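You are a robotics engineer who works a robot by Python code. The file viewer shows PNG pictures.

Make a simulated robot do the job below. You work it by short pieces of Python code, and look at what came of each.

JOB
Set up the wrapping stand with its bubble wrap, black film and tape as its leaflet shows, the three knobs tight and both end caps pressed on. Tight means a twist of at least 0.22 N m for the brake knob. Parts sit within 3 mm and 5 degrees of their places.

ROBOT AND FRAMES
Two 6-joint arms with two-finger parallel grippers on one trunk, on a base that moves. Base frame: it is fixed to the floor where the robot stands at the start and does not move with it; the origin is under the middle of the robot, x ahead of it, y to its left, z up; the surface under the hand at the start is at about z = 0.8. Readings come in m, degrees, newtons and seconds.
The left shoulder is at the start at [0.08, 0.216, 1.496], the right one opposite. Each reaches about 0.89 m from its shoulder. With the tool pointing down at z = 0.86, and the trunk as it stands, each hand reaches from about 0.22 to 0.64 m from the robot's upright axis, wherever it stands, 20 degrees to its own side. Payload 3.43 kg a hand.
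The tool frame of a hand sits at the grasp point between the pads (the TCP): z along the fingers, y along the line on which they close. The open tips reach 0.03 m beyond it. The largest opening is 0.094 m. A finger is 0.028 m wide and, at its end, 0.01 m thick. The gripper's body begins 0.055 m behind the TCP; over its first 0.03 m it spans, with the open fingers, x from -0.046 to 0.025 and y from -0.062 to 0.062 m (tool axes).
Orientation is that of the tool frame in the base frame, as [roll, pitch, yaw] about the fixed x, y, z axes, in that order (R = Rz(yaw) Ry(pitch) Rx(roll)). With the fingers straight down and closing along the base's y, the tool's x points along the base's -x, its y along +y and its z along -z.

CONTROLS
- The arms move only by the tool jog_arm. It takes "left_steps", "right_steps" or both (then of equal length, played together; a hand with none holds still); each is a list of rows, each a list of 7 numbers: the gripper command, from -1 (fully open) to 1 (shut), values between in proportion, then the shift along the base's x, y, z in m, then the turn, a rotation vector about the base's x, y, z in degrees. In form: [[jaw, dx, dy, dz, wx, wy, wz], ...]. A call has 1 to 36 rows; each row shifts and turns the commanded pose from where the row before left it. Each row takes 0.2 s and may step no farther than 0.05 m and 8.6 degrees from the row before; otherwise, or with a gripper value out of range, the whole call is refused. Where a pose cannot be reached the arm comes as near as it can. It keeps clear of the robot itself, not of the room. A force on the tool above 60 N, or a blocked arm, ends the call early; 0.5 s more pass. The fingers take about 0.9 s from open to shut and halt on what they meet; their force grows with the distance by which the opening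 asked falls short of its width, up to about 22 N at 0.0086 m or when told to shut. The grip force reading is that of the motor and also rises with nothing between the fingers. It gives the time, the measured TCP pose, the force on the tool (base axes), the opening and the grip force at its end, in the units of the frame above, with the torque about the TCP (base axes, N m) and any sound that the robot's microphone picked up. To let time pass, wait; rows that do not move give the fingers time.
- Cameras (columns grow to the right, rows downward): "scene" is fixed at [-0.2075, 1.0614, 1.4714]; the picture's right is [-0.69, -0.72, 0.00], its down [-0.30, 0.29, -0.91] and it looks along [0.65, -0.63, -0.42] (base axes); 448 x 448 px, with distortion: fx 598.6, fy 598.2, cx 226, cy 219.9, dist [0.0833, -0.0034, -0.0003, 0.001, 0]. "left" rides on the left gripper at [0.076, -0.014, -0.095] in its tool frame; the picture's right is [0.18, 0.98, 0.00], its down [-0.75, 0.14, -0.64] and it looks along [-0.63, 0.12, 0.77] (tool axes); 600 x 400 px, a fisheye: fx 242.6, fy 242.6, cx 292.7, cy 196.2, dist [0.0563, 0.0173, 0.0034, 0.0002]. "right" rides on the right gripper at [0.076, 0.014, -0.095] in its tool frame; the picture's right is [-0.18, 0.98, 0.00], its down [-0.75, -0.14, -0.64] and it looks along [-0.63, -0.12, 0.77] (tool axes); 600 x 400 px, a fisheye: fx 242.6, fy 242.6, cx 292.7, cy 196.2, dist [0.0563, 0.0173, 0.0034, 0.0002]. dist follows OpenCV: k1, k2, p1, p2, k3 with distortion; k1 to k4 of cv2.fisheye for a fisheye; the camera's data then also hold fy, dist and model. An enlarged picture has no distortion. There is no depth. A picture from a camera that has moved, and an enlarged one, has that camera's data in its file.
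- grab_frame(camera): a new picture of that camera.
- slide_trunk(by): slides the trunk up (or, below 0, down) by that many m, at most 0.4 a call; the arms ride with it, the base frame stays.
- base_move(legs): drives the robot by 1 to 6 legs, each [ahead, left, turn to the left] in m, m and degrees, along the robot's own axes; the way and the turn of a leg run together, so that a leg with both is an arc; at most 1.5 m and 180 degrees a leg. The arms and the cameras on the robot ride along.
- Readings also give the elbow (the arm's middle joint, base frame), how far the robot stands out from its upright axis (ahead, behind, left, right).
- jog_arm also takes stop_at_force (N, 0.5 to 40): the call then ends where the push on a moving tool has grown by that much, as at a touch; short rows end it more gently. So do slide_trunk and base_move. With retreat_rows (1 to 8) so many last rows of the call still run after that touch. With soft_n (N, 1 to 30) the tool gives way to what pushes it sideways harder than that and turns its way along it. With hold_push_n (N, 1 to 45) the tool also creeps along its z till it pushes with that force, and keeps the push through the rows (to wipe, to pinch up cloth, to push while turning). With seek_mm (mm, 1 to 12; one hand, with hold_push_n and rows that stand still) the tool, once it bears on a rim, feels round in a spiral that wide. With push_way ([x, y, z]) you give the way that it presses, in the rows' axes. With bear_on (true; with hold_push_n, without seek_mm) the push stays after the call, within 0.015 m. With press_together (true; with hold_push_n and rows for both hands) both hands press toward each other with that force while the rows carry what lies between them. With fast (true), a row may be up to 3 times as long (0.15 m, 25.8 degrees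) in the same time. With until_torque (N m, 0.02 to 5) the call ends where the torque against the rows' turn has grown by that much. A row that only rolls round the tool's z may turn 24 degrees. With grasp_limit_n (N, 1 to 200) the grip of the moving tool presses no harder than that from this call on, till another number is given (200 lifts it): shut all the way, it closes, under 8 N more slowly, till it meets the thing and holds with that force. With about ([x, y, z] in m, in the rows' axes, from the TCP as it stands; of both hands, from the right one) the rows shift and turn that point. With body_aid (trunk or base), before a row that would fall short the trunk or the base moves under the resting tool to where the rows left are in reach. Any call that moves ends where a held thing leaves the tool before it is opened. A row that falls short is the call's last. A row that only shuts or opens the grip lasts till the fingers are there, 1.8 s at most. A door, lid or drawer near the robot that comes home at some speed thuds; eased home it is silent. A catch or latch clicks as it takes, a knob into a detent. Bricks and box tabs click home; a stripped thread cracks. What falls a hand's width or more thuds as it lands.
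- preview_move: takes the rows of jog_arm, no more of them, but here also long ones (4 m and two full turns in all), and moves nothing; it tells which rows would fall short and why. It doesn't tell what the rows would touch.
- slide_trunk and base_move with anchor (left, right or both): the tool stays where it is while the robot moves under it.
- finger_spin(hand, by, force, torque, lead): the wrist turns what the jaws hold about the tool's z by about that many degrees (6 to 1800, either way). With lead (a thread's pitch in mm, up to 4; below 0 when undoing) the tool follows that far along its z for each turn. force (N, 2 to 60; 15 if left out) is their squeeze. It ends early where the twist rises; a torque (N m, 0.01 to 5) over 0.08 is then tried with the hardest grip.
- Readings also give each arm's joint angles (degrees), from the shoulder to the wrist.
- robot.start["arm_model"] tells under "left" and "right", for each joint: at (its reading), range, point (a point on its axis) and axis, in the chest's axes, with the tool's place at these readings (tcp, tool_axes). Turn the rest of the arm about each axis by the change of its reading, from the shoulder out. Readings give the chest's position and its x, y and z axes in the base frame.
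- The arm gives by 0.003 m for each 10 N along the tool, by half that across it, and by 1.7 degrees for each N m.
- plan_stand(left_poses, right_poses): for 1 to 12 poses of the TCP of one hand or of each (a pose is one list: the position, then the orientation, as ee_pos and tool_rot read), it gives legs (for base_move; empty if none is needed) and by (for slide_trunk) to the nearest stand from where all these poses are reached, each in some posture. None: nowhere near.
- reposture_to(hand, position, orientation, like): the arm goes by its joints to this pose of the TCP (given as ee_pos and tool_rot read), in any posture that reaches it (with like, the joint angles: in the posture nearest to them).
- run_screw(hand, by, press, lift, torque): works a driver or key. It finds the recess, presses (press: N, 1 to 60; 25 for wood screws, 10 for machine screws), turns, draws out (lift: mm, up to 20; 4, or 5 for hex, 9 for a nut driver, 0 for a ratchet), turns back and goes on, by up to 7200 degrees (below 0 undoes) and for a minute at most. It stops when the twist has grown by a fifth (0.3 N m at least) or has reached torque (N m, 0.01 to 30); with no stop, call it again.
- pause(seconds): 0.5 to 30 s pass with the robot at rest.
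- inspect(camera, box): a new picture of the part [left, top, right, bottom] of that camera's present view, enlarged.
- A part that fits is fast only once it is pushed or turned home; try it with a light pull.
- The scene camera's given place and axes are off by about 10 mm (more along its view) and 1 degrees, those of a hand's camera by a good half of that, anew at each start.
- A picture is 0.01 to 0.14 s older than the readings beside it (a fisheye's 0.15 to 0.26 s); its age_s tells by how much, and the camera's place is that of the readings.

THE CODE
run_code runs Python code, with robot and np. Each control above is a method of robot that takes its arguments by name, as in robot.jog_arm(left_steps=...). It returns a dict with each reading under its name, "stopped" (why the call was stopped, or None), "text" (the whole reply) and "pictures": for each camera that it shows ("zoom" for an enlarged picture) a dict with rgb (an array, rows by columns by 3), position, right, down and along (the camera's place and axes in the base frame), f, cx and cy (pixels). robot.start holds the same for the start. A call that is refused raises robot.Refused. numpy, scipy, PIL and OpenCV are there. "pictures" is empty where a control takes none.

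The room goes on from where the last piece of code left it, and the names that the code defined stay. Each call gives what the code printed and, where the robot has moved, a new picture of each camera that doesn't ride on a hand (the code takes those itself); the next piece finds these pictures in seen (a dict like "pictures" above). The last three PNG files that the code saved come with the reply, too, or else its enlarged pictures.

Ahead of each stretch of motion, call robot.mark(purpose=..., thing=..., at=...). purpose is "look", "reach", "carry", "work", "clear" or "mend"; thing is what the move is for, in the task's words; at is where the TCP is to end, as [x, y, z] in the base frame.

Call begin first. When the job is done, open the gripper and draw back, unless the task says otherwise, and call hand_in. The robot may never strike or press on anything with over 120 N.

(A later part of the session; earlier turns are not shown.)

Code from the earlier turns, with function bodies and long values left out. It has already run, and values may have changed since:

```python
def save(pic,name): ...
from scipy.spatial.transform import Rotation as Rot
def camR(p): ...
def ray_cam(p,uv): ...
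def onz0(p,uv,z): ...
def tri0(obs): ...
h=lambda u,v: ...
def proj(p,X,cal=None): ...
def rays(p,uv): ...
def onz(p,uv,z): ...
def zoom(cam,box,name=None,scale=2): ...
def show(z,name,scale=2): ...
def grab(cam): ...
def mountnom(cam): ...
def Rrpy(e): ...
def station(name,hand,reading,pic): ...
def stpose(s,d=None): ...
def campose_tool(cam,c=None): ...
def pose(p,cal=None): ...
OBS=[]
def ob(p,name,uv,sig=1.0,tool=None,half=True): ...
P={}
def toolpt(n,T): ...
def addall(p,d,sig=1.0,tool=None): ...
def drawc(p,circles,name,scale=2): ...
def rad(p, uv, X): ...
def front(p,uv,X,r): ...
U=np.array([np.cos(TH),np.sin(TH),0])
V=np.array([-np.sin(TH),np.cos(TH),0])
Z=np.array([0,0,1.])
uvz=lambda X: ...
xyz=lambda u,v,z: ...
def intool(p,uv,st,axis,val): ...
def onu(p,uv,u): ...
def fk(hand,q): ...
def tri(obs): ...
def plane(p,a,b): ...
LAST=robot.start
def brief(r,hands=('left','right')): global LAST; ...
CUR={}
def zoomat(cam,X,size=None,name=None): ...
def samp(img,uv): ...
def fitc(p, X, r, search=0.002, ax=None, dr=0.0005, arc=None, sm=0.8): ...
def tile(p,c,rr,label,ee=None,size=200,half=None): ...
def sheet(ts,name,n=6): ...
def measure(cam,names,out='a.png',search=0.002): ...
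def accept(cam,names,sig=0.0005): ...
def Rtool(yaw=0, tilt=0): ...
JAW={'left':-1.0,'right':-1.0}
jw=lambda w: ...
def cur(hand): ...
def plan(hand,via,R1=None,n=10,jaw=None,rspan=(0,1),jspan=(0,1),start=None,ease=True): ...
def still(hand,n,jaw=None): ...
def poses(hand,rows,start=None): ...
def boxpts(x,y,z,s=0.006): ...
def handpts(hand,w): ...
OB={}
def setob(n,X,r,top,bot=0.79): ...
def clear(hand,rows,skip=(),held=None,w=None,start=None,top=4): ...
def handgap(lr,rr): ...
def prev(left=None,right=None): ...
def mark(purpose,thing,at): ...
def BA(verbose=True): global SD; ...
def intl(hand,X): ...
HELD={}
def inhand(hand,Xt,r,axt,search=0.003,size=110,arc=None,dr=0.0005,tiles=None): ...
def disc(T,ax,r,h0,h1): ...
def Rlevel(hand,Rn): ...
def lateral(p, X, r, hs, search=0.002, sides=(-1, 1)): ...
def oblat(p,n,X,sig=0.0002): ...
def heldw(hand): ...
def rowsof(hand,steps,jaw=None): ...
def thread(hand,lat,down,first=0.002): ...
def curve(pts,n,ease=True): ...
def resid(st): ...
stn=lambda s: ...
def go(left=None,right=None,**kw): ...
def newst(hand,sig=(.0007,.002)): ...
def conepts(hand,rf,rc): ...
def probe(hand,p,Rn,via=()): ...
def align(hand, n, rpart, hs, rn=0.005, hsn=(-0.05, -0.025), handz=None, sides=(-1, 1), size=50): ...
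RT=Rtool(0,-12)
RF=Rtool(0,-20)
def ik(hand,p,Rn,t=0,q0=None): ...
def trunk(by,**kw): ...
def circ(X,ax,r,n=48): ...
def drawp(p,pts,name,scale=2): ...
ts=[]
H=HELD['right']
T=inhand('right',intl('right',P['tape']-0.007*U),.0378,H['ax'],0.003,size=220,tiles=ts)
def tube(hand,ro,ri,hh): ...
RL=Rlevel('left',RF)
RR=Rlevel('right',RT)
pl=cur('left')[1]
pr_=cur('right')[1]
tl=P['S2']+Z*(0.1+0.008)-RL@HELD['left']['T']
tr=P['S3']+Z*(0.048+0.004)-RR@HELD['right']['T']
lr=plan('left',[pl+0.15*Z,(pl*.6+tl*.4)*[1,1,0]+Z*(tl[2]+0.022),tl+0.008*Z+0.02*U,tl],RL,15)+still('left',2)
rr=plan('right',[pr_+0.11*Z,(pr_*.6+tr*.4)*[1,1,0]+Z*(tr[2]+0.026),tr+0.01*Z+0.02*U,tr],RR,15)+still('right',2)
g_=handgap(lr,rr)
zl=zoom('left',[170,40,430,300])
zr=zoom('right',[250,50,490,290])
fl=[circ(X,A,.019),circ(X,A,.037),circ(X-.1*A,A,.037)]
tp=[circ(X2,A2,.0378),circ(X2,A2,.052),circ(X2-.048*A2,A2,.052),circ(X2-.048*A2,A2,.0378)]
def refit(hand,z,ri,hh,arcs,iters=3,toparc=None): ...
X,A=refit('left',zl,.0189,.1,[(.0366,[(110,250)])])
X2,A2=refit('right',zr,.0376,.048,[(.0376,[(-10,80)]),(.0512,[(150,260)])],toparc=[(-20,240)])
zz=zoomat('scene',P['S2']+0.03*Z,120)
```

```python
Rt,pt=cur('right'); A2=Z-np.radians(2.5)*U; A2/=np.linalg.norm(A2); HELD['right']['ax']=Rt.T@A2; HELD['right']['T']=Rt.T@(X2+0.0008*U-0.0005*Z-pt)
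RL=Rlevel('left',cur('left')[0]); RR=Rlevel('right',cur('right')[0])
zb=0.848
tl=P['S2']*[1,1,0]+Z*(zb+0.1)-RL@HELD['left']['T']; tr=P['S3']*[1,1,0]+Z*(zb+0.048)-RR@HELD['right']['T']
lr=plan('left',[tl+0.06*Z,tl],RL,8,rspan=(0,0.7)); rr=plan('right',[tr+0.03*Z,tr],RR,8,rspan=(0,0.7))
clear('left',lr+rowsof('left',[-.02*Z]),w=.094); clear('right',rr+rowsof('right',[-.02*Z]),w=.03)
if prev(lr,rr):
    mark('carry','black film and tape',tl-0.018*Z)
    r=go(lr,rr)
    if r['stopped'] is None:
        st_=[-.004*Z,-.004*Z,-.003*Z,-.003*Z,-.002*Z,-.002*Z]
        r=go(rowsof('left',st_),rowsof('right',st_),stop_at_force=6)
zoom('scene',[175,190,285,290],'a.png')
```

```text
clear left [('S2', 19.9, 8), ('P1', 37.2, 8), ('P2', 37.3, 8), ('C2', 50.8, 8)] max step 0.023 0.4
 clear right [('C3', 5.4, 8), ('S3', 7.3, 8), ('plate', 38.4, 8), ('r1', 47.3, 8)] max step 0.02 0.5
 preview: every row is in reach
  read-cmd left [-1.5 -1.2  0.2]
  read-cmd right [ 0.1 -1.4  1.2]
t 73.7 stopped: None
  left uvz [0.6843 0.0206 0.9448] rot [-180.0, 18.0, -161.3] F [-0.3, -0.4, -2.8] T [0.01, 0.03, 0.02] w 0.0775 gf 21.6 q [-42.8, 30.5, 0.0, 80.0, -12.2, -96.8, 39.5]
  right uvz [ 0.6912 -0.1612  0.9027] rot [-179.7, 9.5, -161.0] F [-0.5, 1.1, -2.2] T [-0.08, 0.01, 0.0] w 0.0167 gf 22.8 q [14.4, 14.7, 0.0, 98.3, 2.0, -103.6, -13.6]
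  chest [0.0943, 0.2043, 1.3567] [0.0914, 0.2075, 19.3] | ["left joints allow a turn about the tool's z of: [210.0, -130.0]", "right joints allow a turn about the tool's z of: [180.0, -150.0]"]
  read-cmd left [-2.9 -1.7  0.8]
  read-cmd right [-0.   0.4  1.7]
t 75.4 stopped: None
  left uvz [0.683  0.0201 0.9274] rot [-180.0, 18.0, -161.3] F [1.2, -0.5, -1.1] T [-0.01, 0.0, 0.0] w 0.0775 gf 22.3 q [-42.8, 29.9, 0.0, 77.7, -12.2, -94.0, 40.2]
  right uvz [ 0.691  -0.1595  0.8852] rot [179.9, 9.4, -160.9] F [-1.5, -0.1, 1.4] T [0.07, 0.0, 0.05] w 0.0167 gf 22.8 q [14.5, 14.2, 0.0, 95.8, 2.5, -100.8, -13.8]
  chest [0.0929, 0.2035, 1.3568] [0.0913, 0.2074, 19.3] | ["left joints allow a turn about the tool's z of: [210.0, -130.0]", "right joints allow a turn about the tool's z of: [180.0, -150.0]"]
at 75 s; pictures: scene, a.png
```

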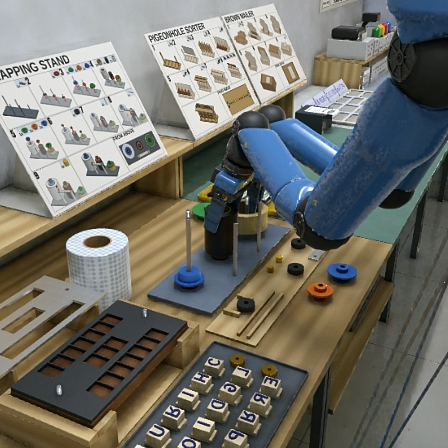

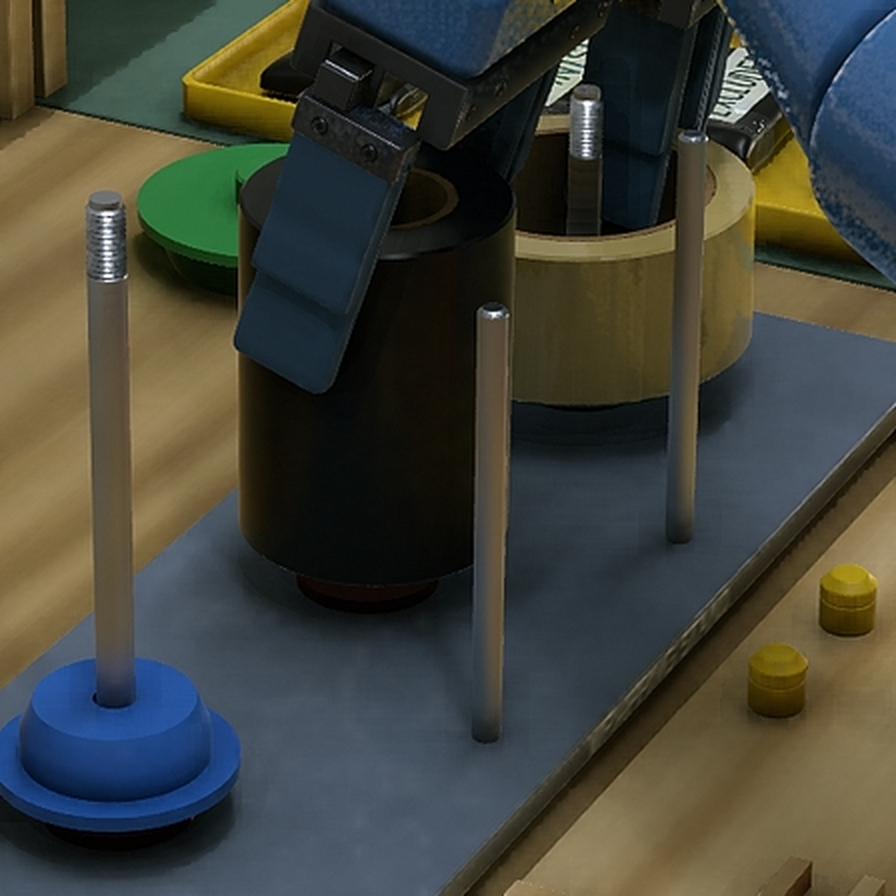

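```python
mark('clear','black film and tape',cur('left')[1]+0.08*Z)
r=go(still('left',2,-1.0),still('right',2,jw(0.030)))
setob('F',P['S2'],.037,.929); setob('T',P['S3'],.052,.877)
RB=Rtool(0); gB=P['bub']-0.0403*V-0.022*Z+0.03*Z; hl=gB+0.036*Z
RU=Rtool(0,-6); gGU=P['gu']-0.0067*Z-RU[:,2]*0.03; hr_=gGU+0.022*Z
pl=cur('left')[1]; pr_=cur('right')[1]
lr=plan('left',[pl+0.10*Z,xyz(0.77,0.06,1.035),hl+0.055*Z,hl],RB,15,jw(0.052),rspan=(0.25,0.9),jspan=(0.35,1))+still('left',2,jw(.052))
rr=plan('right',[pr_+0.075*Z,xyz(0.77,-0.175,0.965),hr_+0.04*Z,hr_],RU,15,jw(0.042),rspan=(0.3,0.9),jspan=(0.35,1))+still('right',2,jw(.042))
a=clear('left',lr,top=5); b=clear('right',rr,skip=('T','C3'),top=5); b2=clear('right',rr[4:],start=poses('right',rr)[11][:2]); g_=handgap(lr,rr); print(g_)
if prev(lr,rr) and min(a,b,b2)>0.003 and g_>0.03:
    mark('reach','bubble wrap',gB)
    r=go(lr,rr)
    newst('left');newst('right')
    zl=zoom('left',[190,60,450,320]); zl['st']=CUR['left']
    c,rr_,q,ee=fitc(zl,P['bub'],.0248,0.004); print(uvz(c-P['bub'])*1e3,rr_,q)
    drawp(zl,[circ(c,Z,rr_),circ(c,Z,.0595),circ(c-.125*Z,Z,.0595)],'a.png')
    measure('right',['gu'],'c.png',0.004)
    zoom('scene',[175,190,285,290],'b.png')
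```

```text
read-cmd left [-2.4 -1.8  1. ]
  read-cmd right [0.4 0.3 1.3]
t 76.6 stopped: None
  left uvz [0.6835 0.0201 0.9276] rot [-180.0, 18.1, -161.2] F [-0.3, 0.2, 0.7] T [0.02, 0.02, 0.0] w 0.0935 gf 0.0 q [-42.8, 30.0, 0.0, 77.7, -12.2, -94.1, 40.2]
  right uvz [ 0.6914 -0.1595  0.8848] rot [179.9, 9.4, -160.9] F [0.0, -0.3, -0.2] T [-0.05, 0.01, 0.01] w 0.03 gf 0.0 q [14.5, 14.2, 0.0, 95.7, 2.5, -100.8, -13.9]
  chest [0.0933, 0.2036, 1.3568] [0.0914, 0.2075, 19.3] | ["left joints allow a turn about the tool's z of: [210.0, -130.0]", "right joints allow a turn about the tool's z of: [180.0, -150.0]"]
 clear left [('F', 9.1, 0), ('bub', 13.8, 14), ('S2', 26.8, 0), ('T', 35.5, 0), ('P2', 36.5, 0)] max step 0.038 2.2
 clear right [('S3', 7.4, 0), ('gu', 17.4, 14), ('guF', 23.0, 14), ('plate', 42.6, 0), ('table', 43.0, 14)] max step 0.025 0.5
 clear right [('gu', 17.4, 10), ('S3', 17.4, 0), ('guF', 23.0, 10), ('T', 36.6, 0)] max step 0.025 0.5
0.062
 preview: every row is in reach
  read-cmd left [-2.3 -0.8 -1.1]
  read-cmd right [-0.  -1.   1.7]
t 80.1 stopped: None
  left uvz [0.8391 0.2233 0.9665] rot [179.8, 0.1, -160.9] F [-0.1, 0.0, 0.7] T [-0.02, -0.01, -0.02] w 0.052 gf 0.0 q [-14.5, 51.3, 0.0, 47.9, -0.1, -99.1, 14.4]
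  right uvz [ 0.8248 -0.179   0.8747] rot [-179.8, 6.2, -160.8] F [-0.6, -0.1, -0.6] T [-0.03, -0.01, 0.05] w 0.0421 gf 0.1 q [12.6, 40.3, 0.0, 52.0, 1.2, -86.1, -12.7]
  chest [0.0934, 0.2038, 1.3568] [0.0914, 0.2075, 19.3] | ["left joints allow a turn about the tool's z of: [180.0, -150.0]", "right joints allow a turn about the tool's z of: [180.0, -160.0]"]
[ 0.1137 -0.3513  0.    ] 0.0246453010763915 0.11250832690309684
right gu d_uv [0.74 0.3 ] r 5.57 q 0.08 f 1516.8
at 80 s; pictures: scene, a.png, c.png, b.png
```

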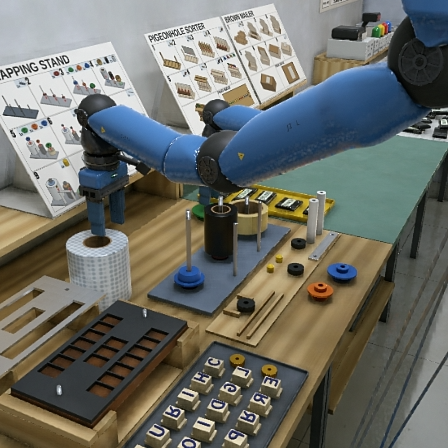

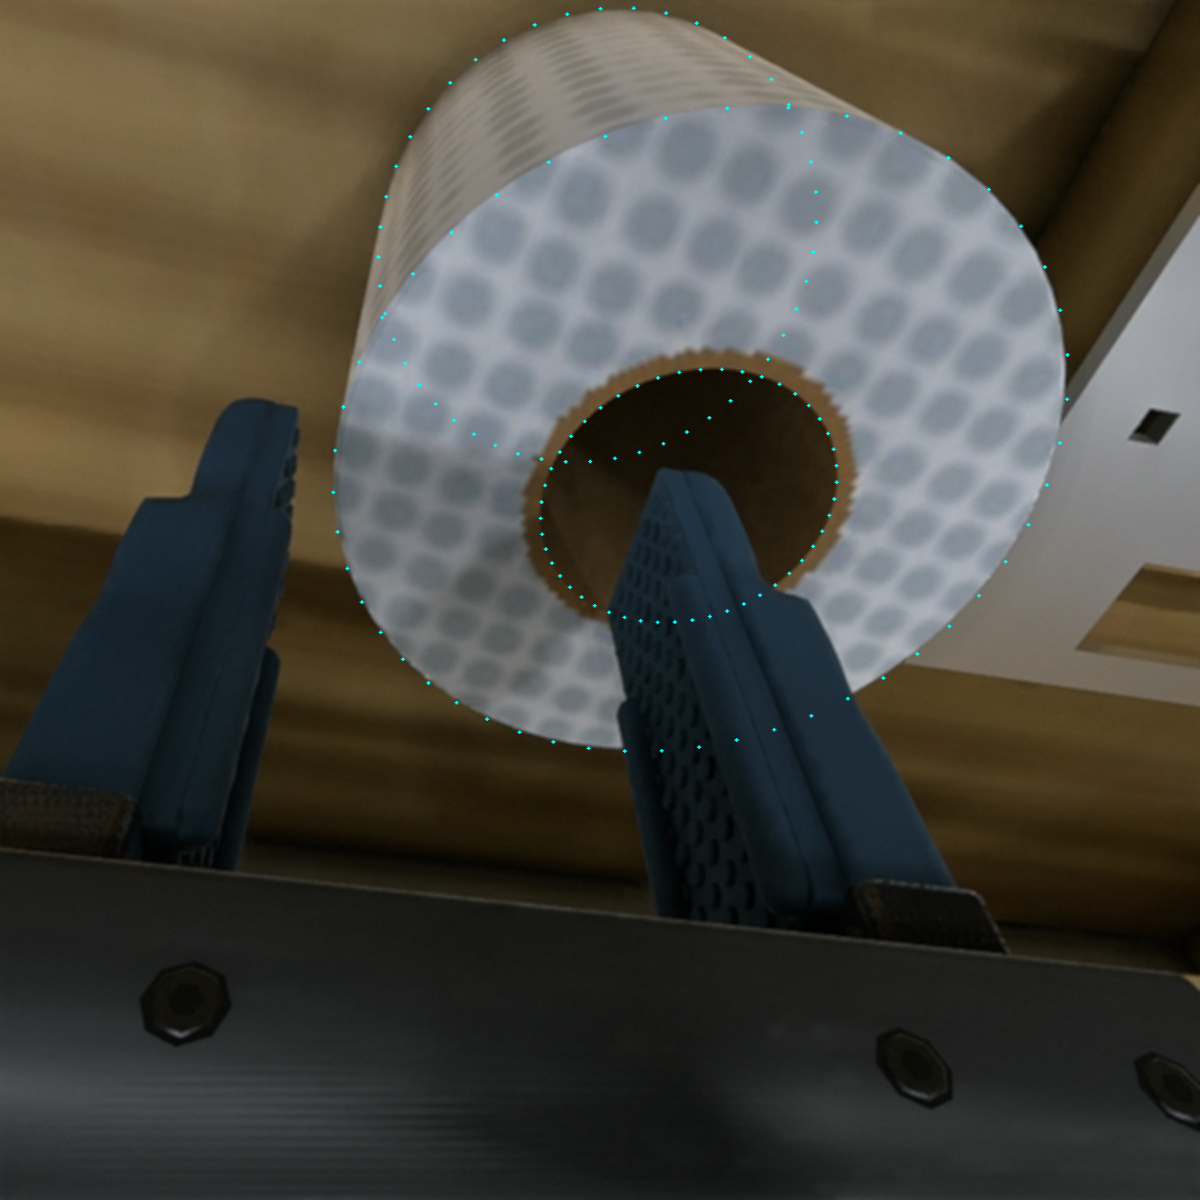

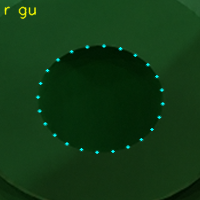

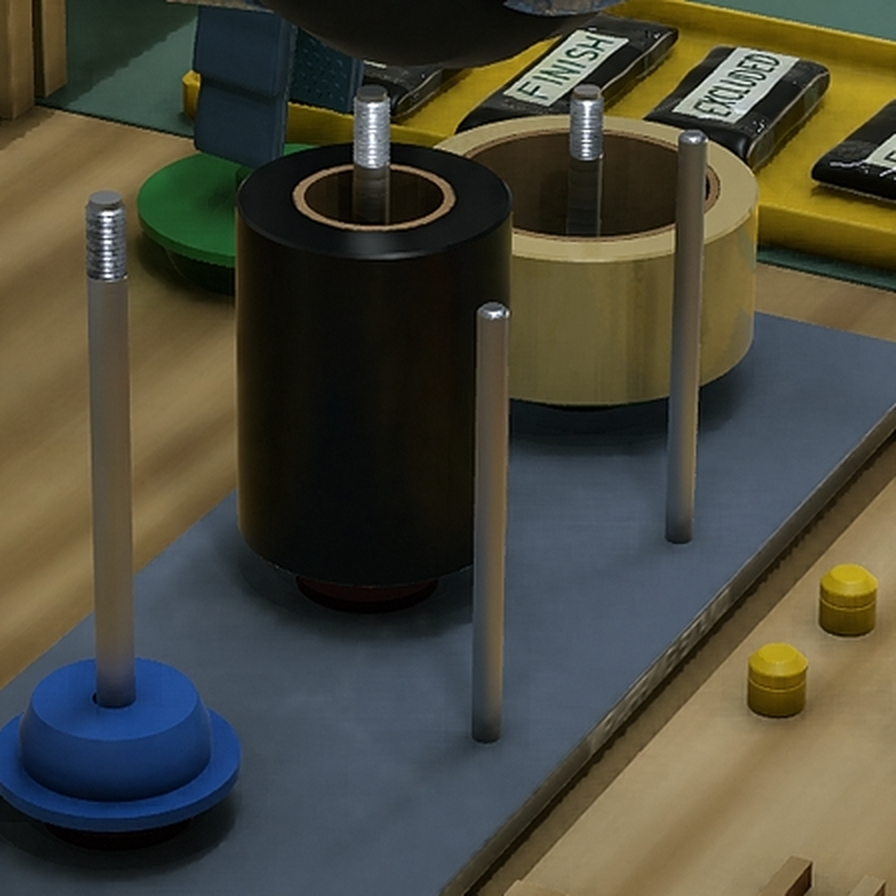

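```python
def topz(n,r_,z0,size=75,arc=None,tiles=None):
    X=P[n]*[1,1,0]+Z*z0; zz=zoomat('scene',X,size); c,rr_,q,ee=fitc(zz,X,r_,0.005,arc=arc)
    o=pose(zz)[1]; dd=c-o; t=((X-o)[:2]@dd[:2])/(dd[:2]@dd[:2]); Q=o+t*dd
    print(' top',n,'z',round(Q[2],4),'lateral mm',round(np.cross((X-o)[:2]/np.linalg.norm((X-o)[:2]),(Q-X)[:2])*1e3,2),'r',round(rr_*1e3,2),'q',round(q,2))
    if tiles is not None: tiles.append(tile(zz,c,rr_,n,ee,400))
    return Q
def standcheck(names=(('S1',.005),('S2',.005),('S3',.005),('P1',.004),('P2',.004))):
    out=[]
    for n,r_ in names:
        zz=zoomat('scene',P[n]-0.01*Z); o_,rr_,e=lateral(zz,P[n],r_,np.linspace(-0.018,-0.005,20),0.002); out.append((n,round(float(o_)*1e3,2),round(float(rr_)*1e3,2)))
    print(' stand',out)
ts=[]; topz('S2',.0188,.929,tiles=ts); topz('S3',.0378,.877,tiles=ts); sheet(ts,'b.png'); standcheck()
OBS.append(dict(cam='left',st=zl['st'],d=ray_cam(zl,proj(zl,c)[0])[0],n='bub',s=0.001,tool=None)); accept('right',['gu'],0.0007); BA(False)
gB=P['bub']-0.0400*V-0.022*Z+0.03*Z; gGU=P['gu']-0.0067*Z-RU[:,2]*0.03
lr=plan('left',[gB],RB,5); rr=plan('right',[gGU],RU,5)
clear('left',lr,skip=('bub',)); clear('right',rr)
r=go(lr,rr)
if r['stopped'] is None and max(np.linalg.norm(r['left_ft_force']),np.linalg.norm(r['right_ft_force']))<4:
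    r=go(still('left',3,1.0),still('right',3,1.0))
    newst('left');newst('right'); ts=[]
    for hd,n,r_,sz in(('left','bub',.0247,200),('right','gu',.0055,110)):
        ax=cur(hd)[0].T@Z; T=inhand(hd,intl(hd,P[n]),r_,ax,0.003,size=sz,tiles=ts); HELD[hd]=dict(T=T,ax=ax); print(uvz(heldw(hd)-P[n])*1e3)
    sheet(ts,'a.png')
```

```text
top S2 z 0.9297 lateral mm -0.75 r 18.85 q 0.14
 top S3 z 0.8782 lateral mm 0.75 r 37.81 q 0.44
 stand [('S1', 0.71, 4.13), ('S2', -0.03, 4.94), ('S3', -0.05, 4.82), ('P1', -0.1, 4.03), ('P2', 0.27, 4.0)]
 clear left [('S1', 58.6, 4), ('leaf', 63.9, 0), ('shelf', 66.4, 4), ('neigh', 67.0, 4)] max step 0.01 0.0
 clear right [('guF', 1.1, 4), ('gu', 8.4, 2), ('table', 21.1, 4), ('S3', 34.6, 4)] max step 0.006 0.1
  read-cmd left [-0.4 -0.9  1.2]
  read-cmd right [ 0.3 -0.3  1.3]
t 81.4 stopped: None
  left uvz [0.8401 0.2211 0.9344] rot [179.8, 0.1, -160.9] F [0.2, -0.3, 0.5] T [-0.03, 0.02, 0.0] w 0.052 gf 0.0 q [-14.7, 51.5, 0.0, 41.5, -0.1, -92.9, 14.7]
  right uvz [ 0.826  -0.1776  0.8523] rot [-179.8, 6.1, -161.3] F [0.3, -0.5, 0.2] T [0.02, 0.02, 0.01] w 0.0421 gf 0.1 q [12.4, 41.2, 0.0, 46.2, 1.1, -81.4, -12.1]
  chest [0.0934, 0.2038, 1.3568] [0.0914, 0.2075, 19.3] | ["left joints allow a turn about the tool's z of: [180.0, -150.0]", "right joints allow a turn about the tool's z of: [180.0, -160.0]"]
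  read-cmd left [-2.2  1.   0.3]
  read-cmd right [-0.  -0.4  1.8]
t 82.6 stopped: None
  left uvz [0.8383 0.223  0.9335] rot [179.8, 0.1, -160.9] F [-0.6, -1.1, 0.2] T [0.04, -0.02, 0.01] w 0.0369 gf 21.7 q [-14.7, 51.3, 0.0, 41.7, -0.1, -93.0, 14.6]
  right uvz [ 0.8256 -0.1777  0.8528] rot [179.8, 5.8, -161.5] F [0.3, 0.7, 2.6] T [0.0, 0.01, -0.04] w 0.0251 gf 22.1 q [12.6, 41.5, 0.0, 45.8, 1.5, -81.5, -12.2]
  chest [0.0931, 0.2037, 1.3568] [0.0914, 0.2075, 19.3] | ["left joints allow a turn about the tool's z of: [180.0, -150.0]", "right joints allow a turn about the tool's z of: [180.0, -160.0]"]
 inhand left [-0.39 39.98  9.01] r 24.88 q 0.17
[-0.1571 -0.206   0.    ]
 inhand right [-0.37  0.16 23.37] r 5.54 q 0.12
[-0.9545  0.7566  0.    ]
at 83 s; pictures: scene, b.png, a.png
```

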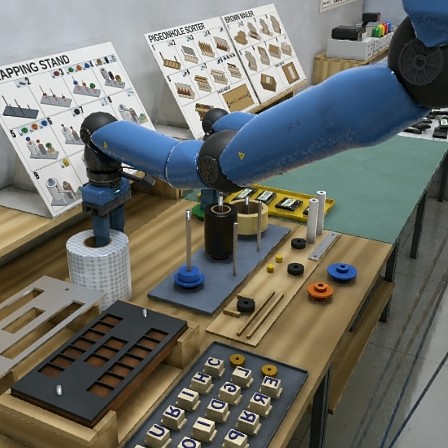

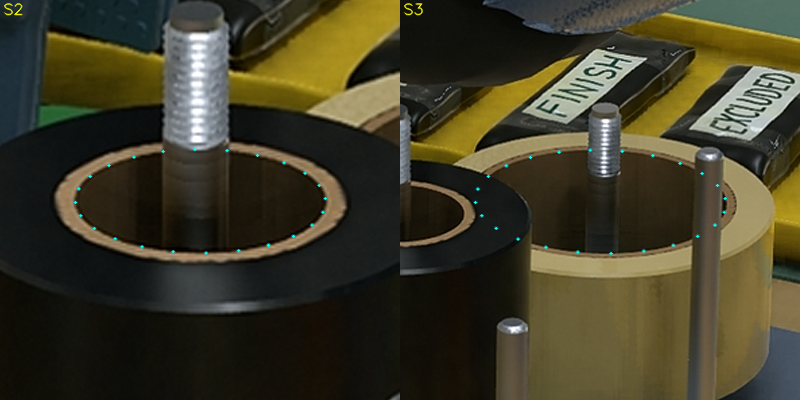

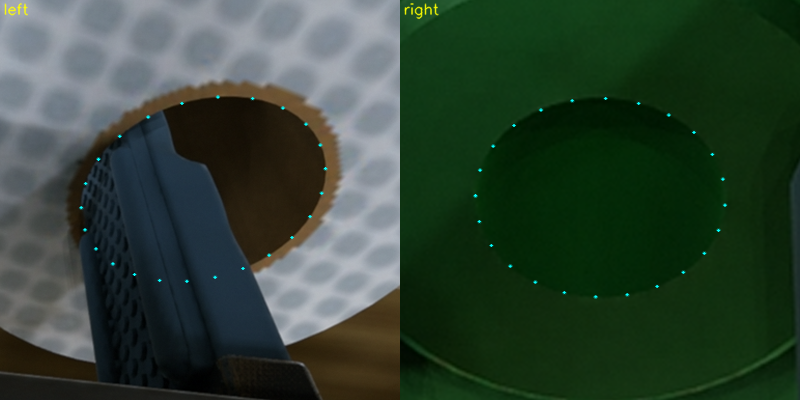

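```python
print(LAST['trunk travel left (down, up)'])
mark('carry','bubble wrap',xyz(.69,.121,.964))
up=LAST['trunk travel left (down, up)'][1]-0.001
r=trunk(up)
newst('left',(.001,.003));newst('right',(.001,.003))
zl=zoom('left',[190,60,480,350]); zl['st']=CUR['left']
X=heldw('left'); A=cur('left')[0]@HELD['left']['ax']
drawp(zl,[circ(X,A,.0248),circ(X,A,.0595),circ(X-.125*A,A,.0595)],'a.png')
zz=zoomat('scene',X-0.06*Z,120); drawp(zz,[circ(X,A,.0595),circ(X-.125*A,A,.0595)],'b.png')
print(lateral(zz,X-0.11*A,.0597,np.linspace(-.005,.005,6),0.003)[:2],lateral(zz,X-0.02*A,.0597,np.linspace(-.005,.005,6),0.003)[:2])
H=HELD['right']; ts=[]; inhand('right',H['T'],.0055,H['ax'],0.002,tiles=ts); inhand('right',H['T']-.009*H['ax'],.0448,H['ax'],0.002,size=220,tiles=ts); sheet(ts,'c.png')
```

```text
[-0.687, 0.153]
t 85.0 stopped: None
  left uvz [0.8391 0.2217 1.0851] rot [179.9, 0.0, -160.9] F [0.1, 0.3, -0.3] T [-0.06, 0.0, 0.01] w 0.0369 gf 22.0 q [-14.7, 51.4, 0.0, 41.8, 0.0, -93.2, 14.6]
  right uvz [ 0.8248 -0.1763  1.0029] rot [179.8, 5.8, -161.3] F [-0.1, 0.3, -0.1] T [-0.02, -0.02, 0.01] w 0.0251 gf 22.3 q [12.6, 41.2, 0.0, 46.5, 1.5, -82.0, -12.2]
  chest [0.0934, 0.2047, 1.5063] [0.0913, 0.2075, 19.3] | []
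(np.float64(8.354728392014695e-06), np.float64(0.06012141042719383)) (np.float64(6.287230948981223e-05), np.float64(0.06011204484457349))
 inhand right [-0.41  0.18 23.37] r 5.54 q 0.06
 inhand right [ 1.25  0.23 32.25] r 44.36 q 0.34
at 85 s; pictures: scene, a.png, b.png, c.png
```

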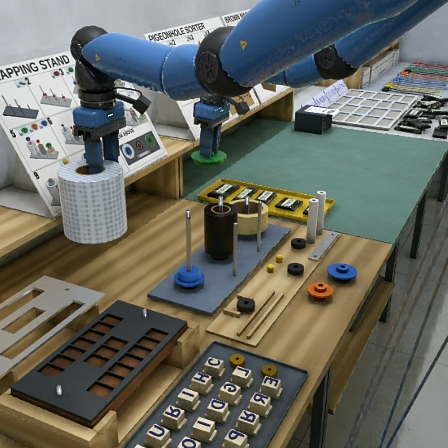

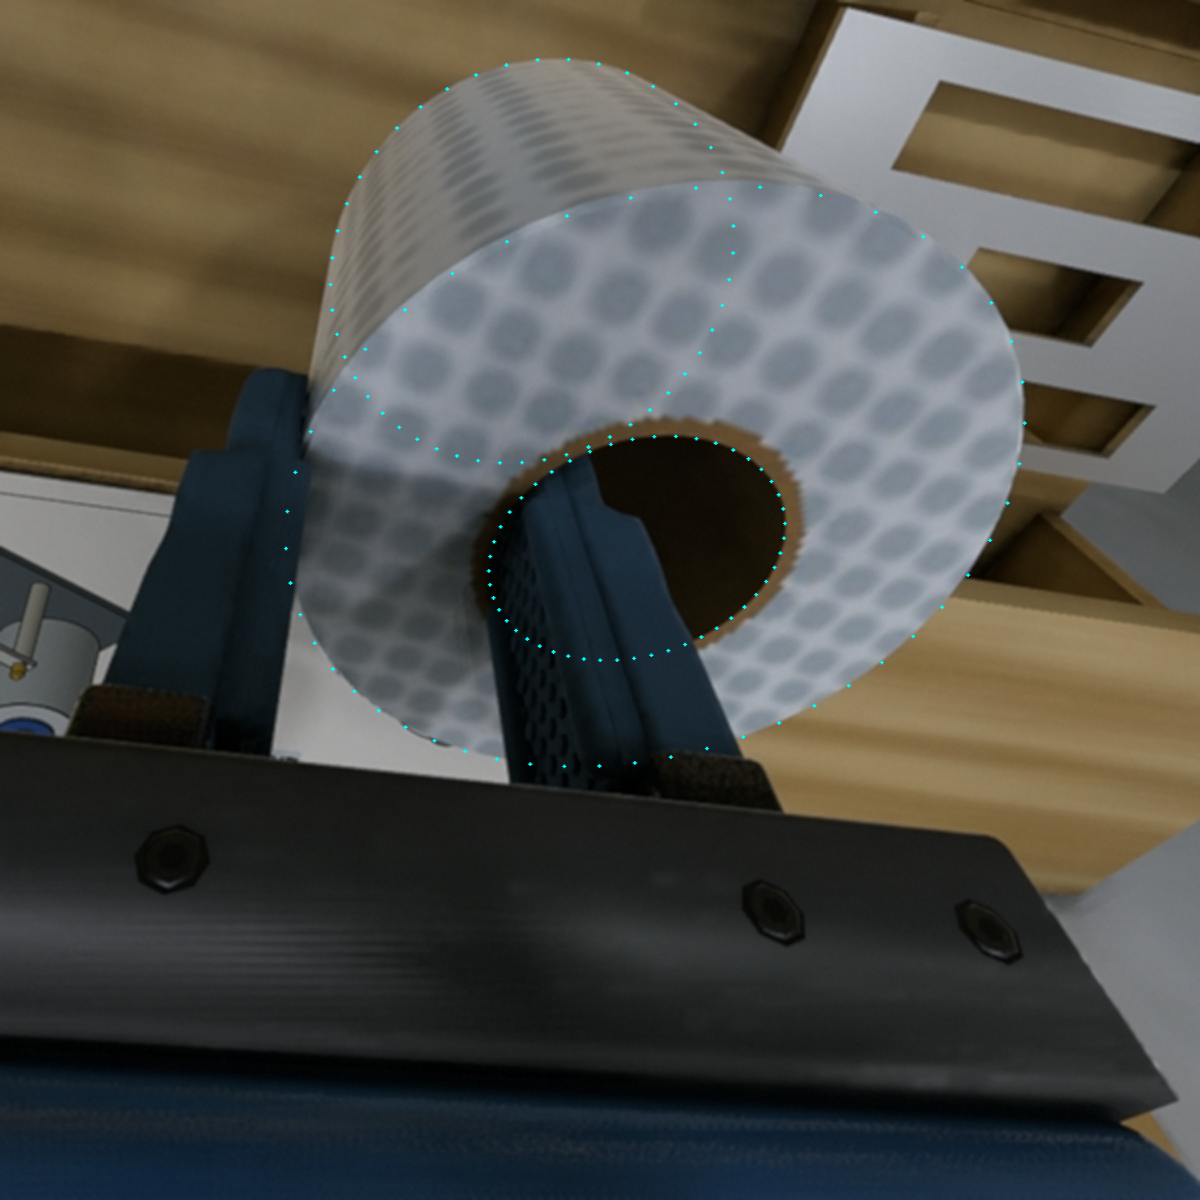

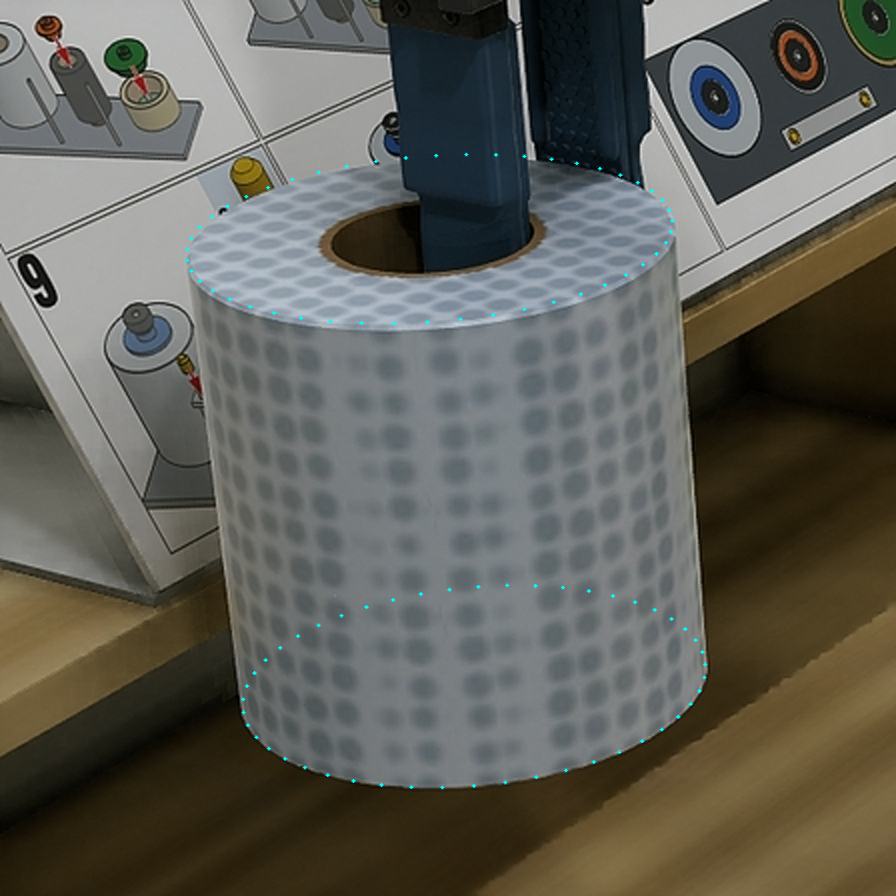

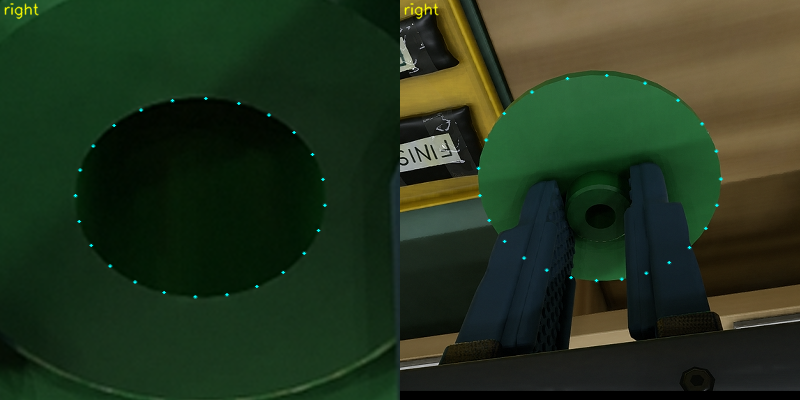

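```python
for n in('bub','gu','guF'): OB.pop(n)
H=HELD['left']; R0_=Rlevel('left',RB); off=lambda Rn:-(Rn@(H['T']-0.125*H['ax']))
RB2=Rot.from_rotvec(U*np.radians(1.8)).as_matrix()@R0_; print(uvz(RB2@H['ax']))
S=P['S1']*[1,1,0]; o0=off(R0_)
via=[xyz(0.83,0.245,1.0)+o0,S+0.085*U+0.012*V+1.008*Z+o0,S+0.035*U+0.999*Z+o0,S+0.012*U+0.990*Z+o0,S+0.003*U+0.965*Z+o0,S+0.92*Z+(o0+off(RB2))/2,S+0.853*Z+off(RB2)]
lr=plan('left',via,RB2,21,rspan=(0.55,0.95))+still('left',1)
def upts(hand,rf,rc): H=HELD[hand]; return np.r_[disc(H['T'],H['ax'],.0125,-.01,0),disc(H['T'],H['ax'],rf,-.014,-.01),disc(H['T'],H['ax'],rc,-.0295,-.014)]
RR=Rlevel('right',RU); tr=P['S3']+Z*(0.0295+0.006)-RR@HELD['right']['T']
rr=still('right',6)+plan('right',[tr+0.04*Z+0.03*U,tr+0.015*Z,tr],RR,13)+still('right',3)
a=clear('left',lr,held=tube('left',.06,.0248,.125),w=.037); b=clear('right',rr,held=upts('right',.045,.037),w=.025); g_=handgap(lr,rr); print(g_); ok=prev(lr,rr)
print([ik('left',p_,R_)[0][5] for R_,p_,j in poses('left',lr)[20:42:3]])
```

```text
[ 0.     -0.0314  0.9995]
 clear left [('S1', 3.7, 10), ('C1', 7.0, 20), ('P1', 37.1, 20), ('plate', 39.1, 20)] max step 0.025 0.3
 clear right [('S3', 13.8, 18), ('T', 37.8, 18), ('P2', 52.5, 18), ('F', 56.2, 18)] max step 0.02 0.0
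0.126
 preview: every row is in reach
[np.float64(-108.4), np.float64(-110.4), np.float64(-112.6), np.float64(-114.6), np.float64(-114.8), np.float64(-112.2), np.float64(-109.1), np.float64(-106.1)]
at 85 s; pictures: scene
```

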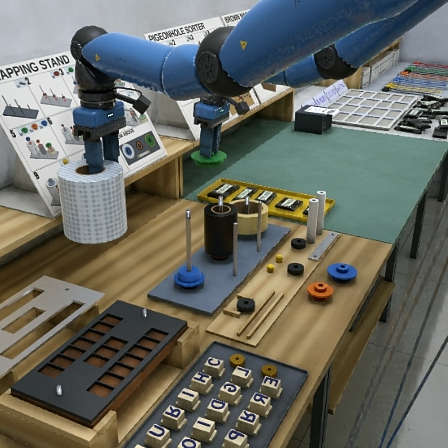

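```python
from scipy.spatial.transform import Slerp
def plan2(hand,Tt,via,keys,n,jaw=None):
    R0,p0=cur(hand); c,t,_=curve([p0+R0@Tt]+list(via),n)
    sl=Slerp([0]+[k[0] for k in keys],Rot.from_matrix([R0]+[k[1] for k in keys])); Rs=sl(np.linspace(0,1,n+1)); ps=c-Rs.apply(Tt)
    return [[JAW[hand] if jaw is None else jaw]+list(map(float,ps[i+1]-ps[i]))+list(map(float,np.degrees((Rs[i+1]*Rs[i].inv()).as_rotvec()))) for i in range(n)]
Tb=H['T']-0.125*H['ax']; Rtl=R0_@Rot.from_euler('y',-6,degrees=True).as_matrix()
via=[xyz(0.83,0.24,1.008),S+0.085*U+0.012*V+1.016*Z,S+0.03*U+1.006*Z,S+0.006*U+0.996*Z,S+0.001*U+0.965*Z,S+0.92*Z,S+0.853*Z]
lr=plan2('left',Tb,via,[(0.35,Rtl),(0.52,Rtl),(0.85,RB2),(1,RB2)],21)+still('left',1)
a=clear('left',lr,held=tube('left',.06,.0248,.125),w=.037); g_=handgap(lr,rr); print(g_); ok=prev(lr,rr)
print([float(ik('left',p_,R_)[0][5]) for R_,p_,j in poses('left',lr)[20:48:3]])
if ok and a>0.0065:
    r=go(lr,rr)
    newst('left');newst('right')
    X=heldw('left'); A=cur('left')[0]@HELD['left']['ax']
    zz=zoomat('scene',X-0.08*Z,130); drawp(zz,[circ(X,A,.0595),circ(X-.125*A,A,.0595)],'a.png')
    print(lateral(zz,X-0.11*A,.06,np.linspace(-.005,.005,6),0.003)[:2],lateral(zz,X-0.02*A,.06,np.linspace(-.005,.005,6),0.003)[:2])
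    print('bottom off',uvz(S-(X-.125*A))*1e3,'top off',uvz(P['S1']-X)*1e3)
    zl=zoom('left',[190,60,480,350]); zl['st']=CUR['left']
    drawp(zl,[circ(X,A,.0248),circ(P['S1'],Z,.004),circ(X,A,.0595)],'b.png')
```

```text
clear left [('S1', 5.0, 19), ('C1', 7.0, 20), ('P1', 37.1, 20), ('plate', 39.1, 20)] max step 0.027 0.9
0.126
 preview: every row is in reach
[-109.0, -110.7, -112.6, -114.2, -114.2, -111.5, -108.5, -105.7, -103.0, -100.7]
at 85 s; pictures: scene
```

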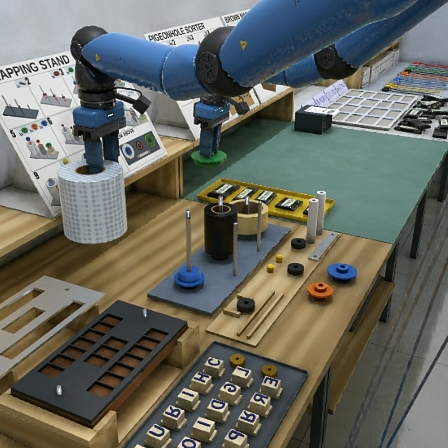

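```python
a=clear('left',lr[:15],held=tube('left',.06,.0248,.125),w=.037)
if a>0.0075:
    r=go(lr,rr)
    newst('left');newst('right')
    X=heldw('left'); A=cur('left')[0]@HELD['left']['ax']
    zz=zoomat('scene',X-0.08*Z,130); drawp(zz,[circ(X,A,.0595),circ(X-.125*A,A,.0595)],'a.png')
    print(lateral(zz,X-0.11*A,.06,np.linspace(-.005,.005,6),0.003)[:2],lateral(zz,X-0.02*A,.06,np.linspace(-.005,.005,6),0.003)[:2])
    print('bottom off',uvz(S-(X-.125*A))*1e3,'top off',uvz(P['S1']-X)*1e3)
    zl=zoom('left',[190,60,480,350]); zl['st']=CUR['left']
    drawp(zl,[circ(X,A,.0248),circ(P['S1'],Z,.004),circ(X,A,.0595)],'b.png')
```

```text
clear left [('S1', 9.1, 10), ('P1', 37.8, 14), ('shelf', 40.6, 0), ('F', 42.3, 14)] max step 0.027 0.9
  read-cmd left [ 0.1 -0.5  0.7]
  read-cmd right [-0.4  0.2  0.4]
t 89.7 stopped: None
  left uvz [0.691  0.1165 0.9865] rot [178.0, -0.1, -161.0] F [0.3, -0.4, -0.3] T [-0.05, -0.01, 0.03] w 0.0369 gf 21.4 q [-30.6, 29.6, 0.0, 63.7, -1.6, -94.4, 30.4]
  right uvz [ 0.688  -0.1177  0.9674] rot [179.8, 6.0, -160.8] F [-0.1, -0.7, -1.2] T [-0.01, -0.01, -0.03] w 0.0251 gf 21.7 q [8.9, 12.9, 0.0, 85.6, 1.1, -92.6, -8.8]
  chest [0.093, 0.2046, 1.5063] [0.0913, 0.2075, 19.3] | ["left joints allow a turn about the tool's z of: [200.0, -140.0]", "right joints allow a turn about the tool's z of: [180.0, -160.0]"]
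(np.float64(9.327323745468276e-05), np.float64(0.06042137285342941)) (np.float64(0.00016403484298120602), np.float64(0.060322448370107404))
bottom off [  -0.5149   -0.1393 -853.8902] top off [-0.9485  3.8866  6.817 ]
at 90 s; pictures: scene, a.png, b.png
```

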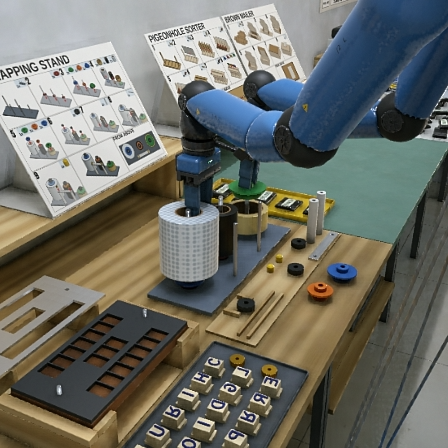

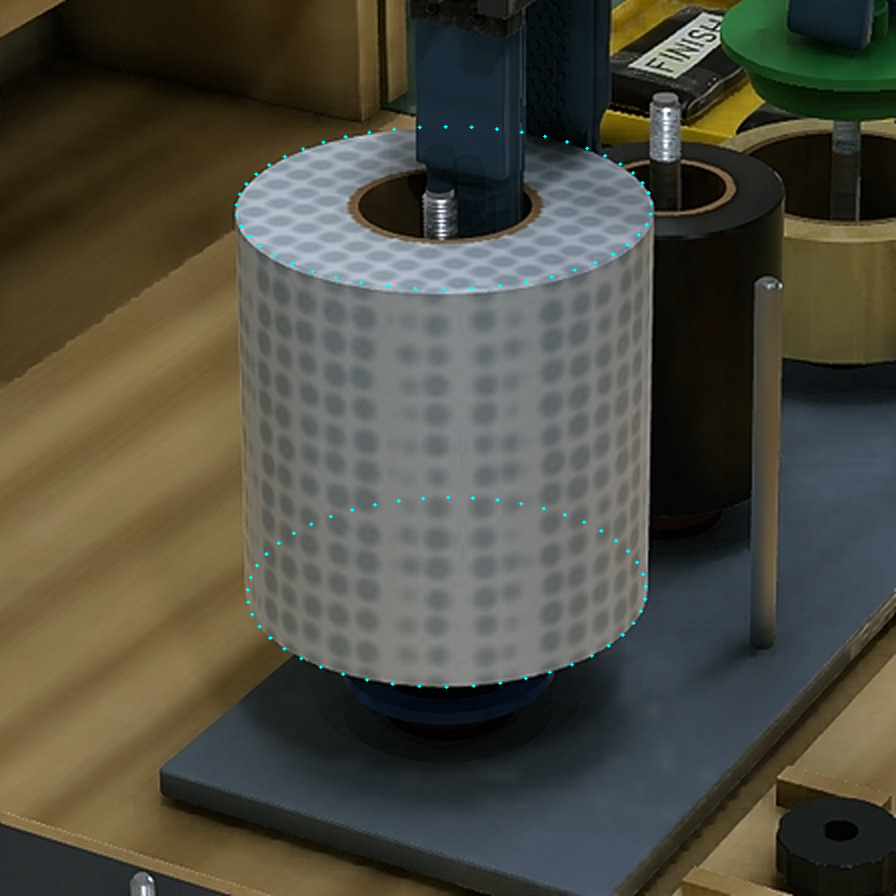

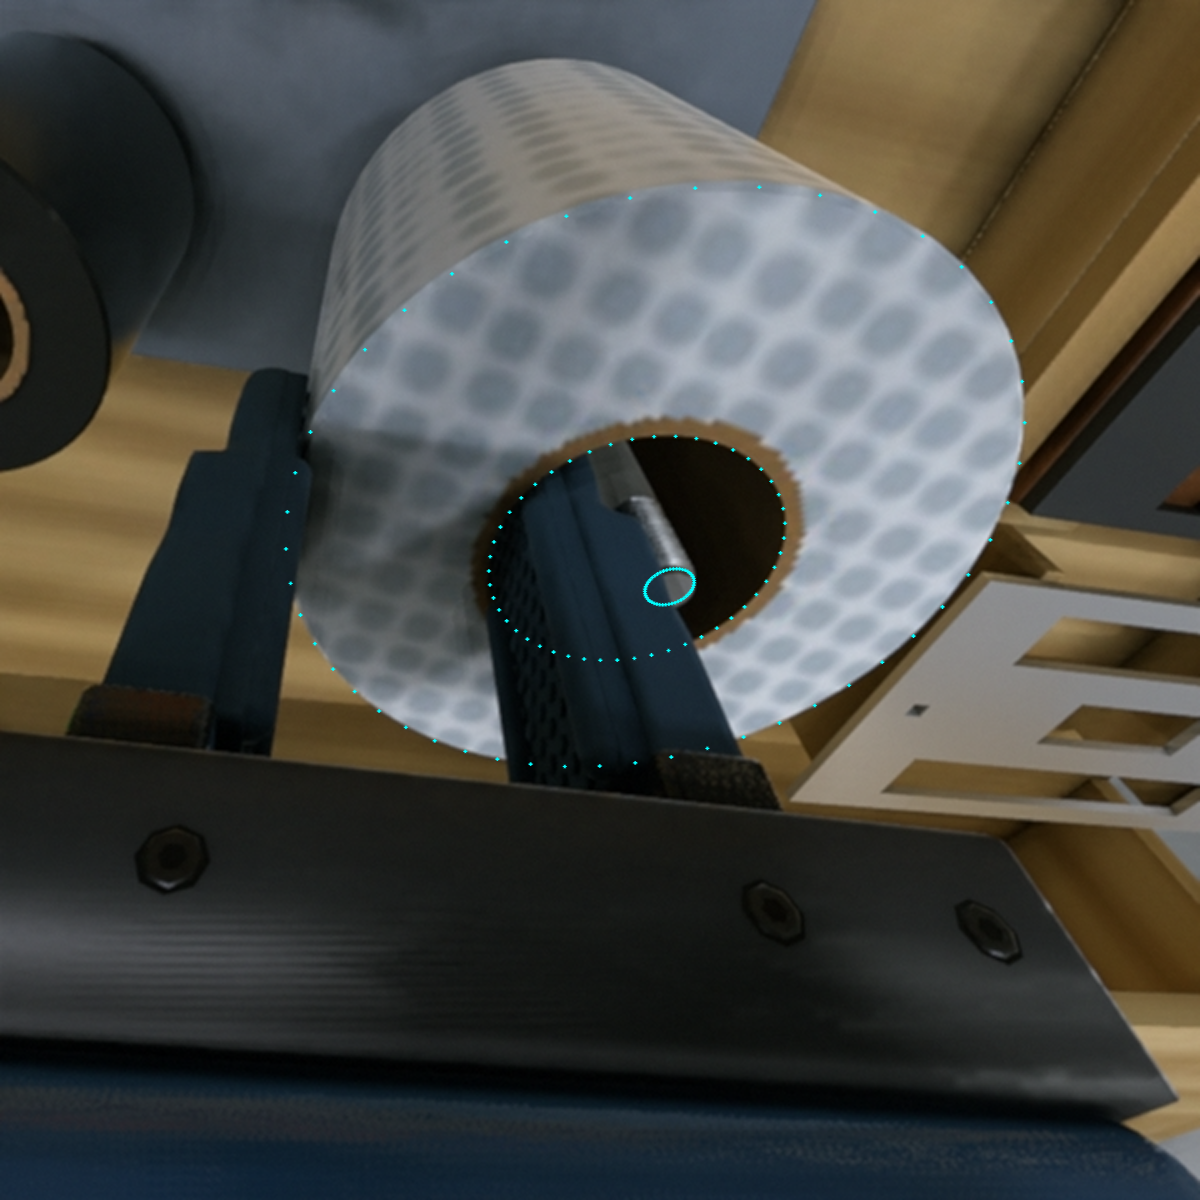

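```python
lr=rowsof('left',[-.004*Z-.0004*U,-.0045*Z,-.004*Z,-.0035*Z,-.003*Z,-.002*Z,-.0015*Z])
r=go(lr,None,stop_at_force=6)
if r['stopped'] is None:
    mark('clear','bubble wrap',cur('left')[1]+0.07*Z)
    r=go(still('left',2,jw(0.0448)))
newst('right')
ts=[]; topz('S1',.0248,.9545,tiles=ts); sheet(ts,'a.png')
measure('right',['S2','P2','P1'],'b.png',0.0025)
d=align('right','S3',.045,np.linspace(-.0135,-.0105,6),hsn=(-.03,-.02),size=60)
zz=zoomat('scene',P['S3']+0.012*Z,60); Xh=heldw('right')
drawc(zz,[(Xh,.0125),(Xh-.010*Z,.045),(Xh-.0295*Z,.034),(P['S3']-.021*Z,.005)],'c.png')
```

```text
read-cmd left [-1.6 -1.6 -0.6]
t 91.6 stopped: None
  left uvz [0.6888 0.1154 0.9627] rot [178.0, -0.1, -161.0] F [0.6, 0.2, -0.5] T [-0.02, 0.0, -0.02] w 0.0369 gf 21.5 q [-30.7, 29.9, 0.0, 59.2, -1.6, -90.2, 30.6]
  chest [0.0934, 0.2048, 1.5071] [0.0914, 0.2075, 19.3] | ["left joints allow a turn about the tool's z of: [200.0, -140.0]"]
  read-cmd left [-1.3 -1.2 -0.5]
t 92.9 stopped: None
  left uvz [0.6892 0.1158 0.9628] rot [178.0, -0.2, -161.0] F [-0.3, 0.1, -0.4] T [0.0, 0.01, 0.02] w 0.0445 gf 0.0 q [-30.7, 29.9, 0.0, 59.1, -1.6, -90.2, 30.6]
  chest [0.0935, 0.2049, 1.507] [0.0913, 0.2075, 19.3] | ["left joints allow a turn about the tool's z of: [200.0, -140.0]"]
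 top S1 z 0.9549 lateral mm -0.75 r 24.87 q 0.18
right S2 d_uv [ 0.21 -0.18] r 3.93 q 0.08 f 698.3
right P2 d_uv [0.3  1.53] r 2.87 q 0.1 f 877.3
right P1 d_uv [ 2.41 -1.72] r 3.01 q 0.57 f 387.5
 scene: part 0.86 r 44.9 spindle 0.02 r 5.08 -> lateral -0.11 along [-0.91 -0.42]
 model [ -0.71  -0.21 -35.03] fused [-0.02  0.11]
at 93 s; pictures: scene, a.png, b.png, c.png
```

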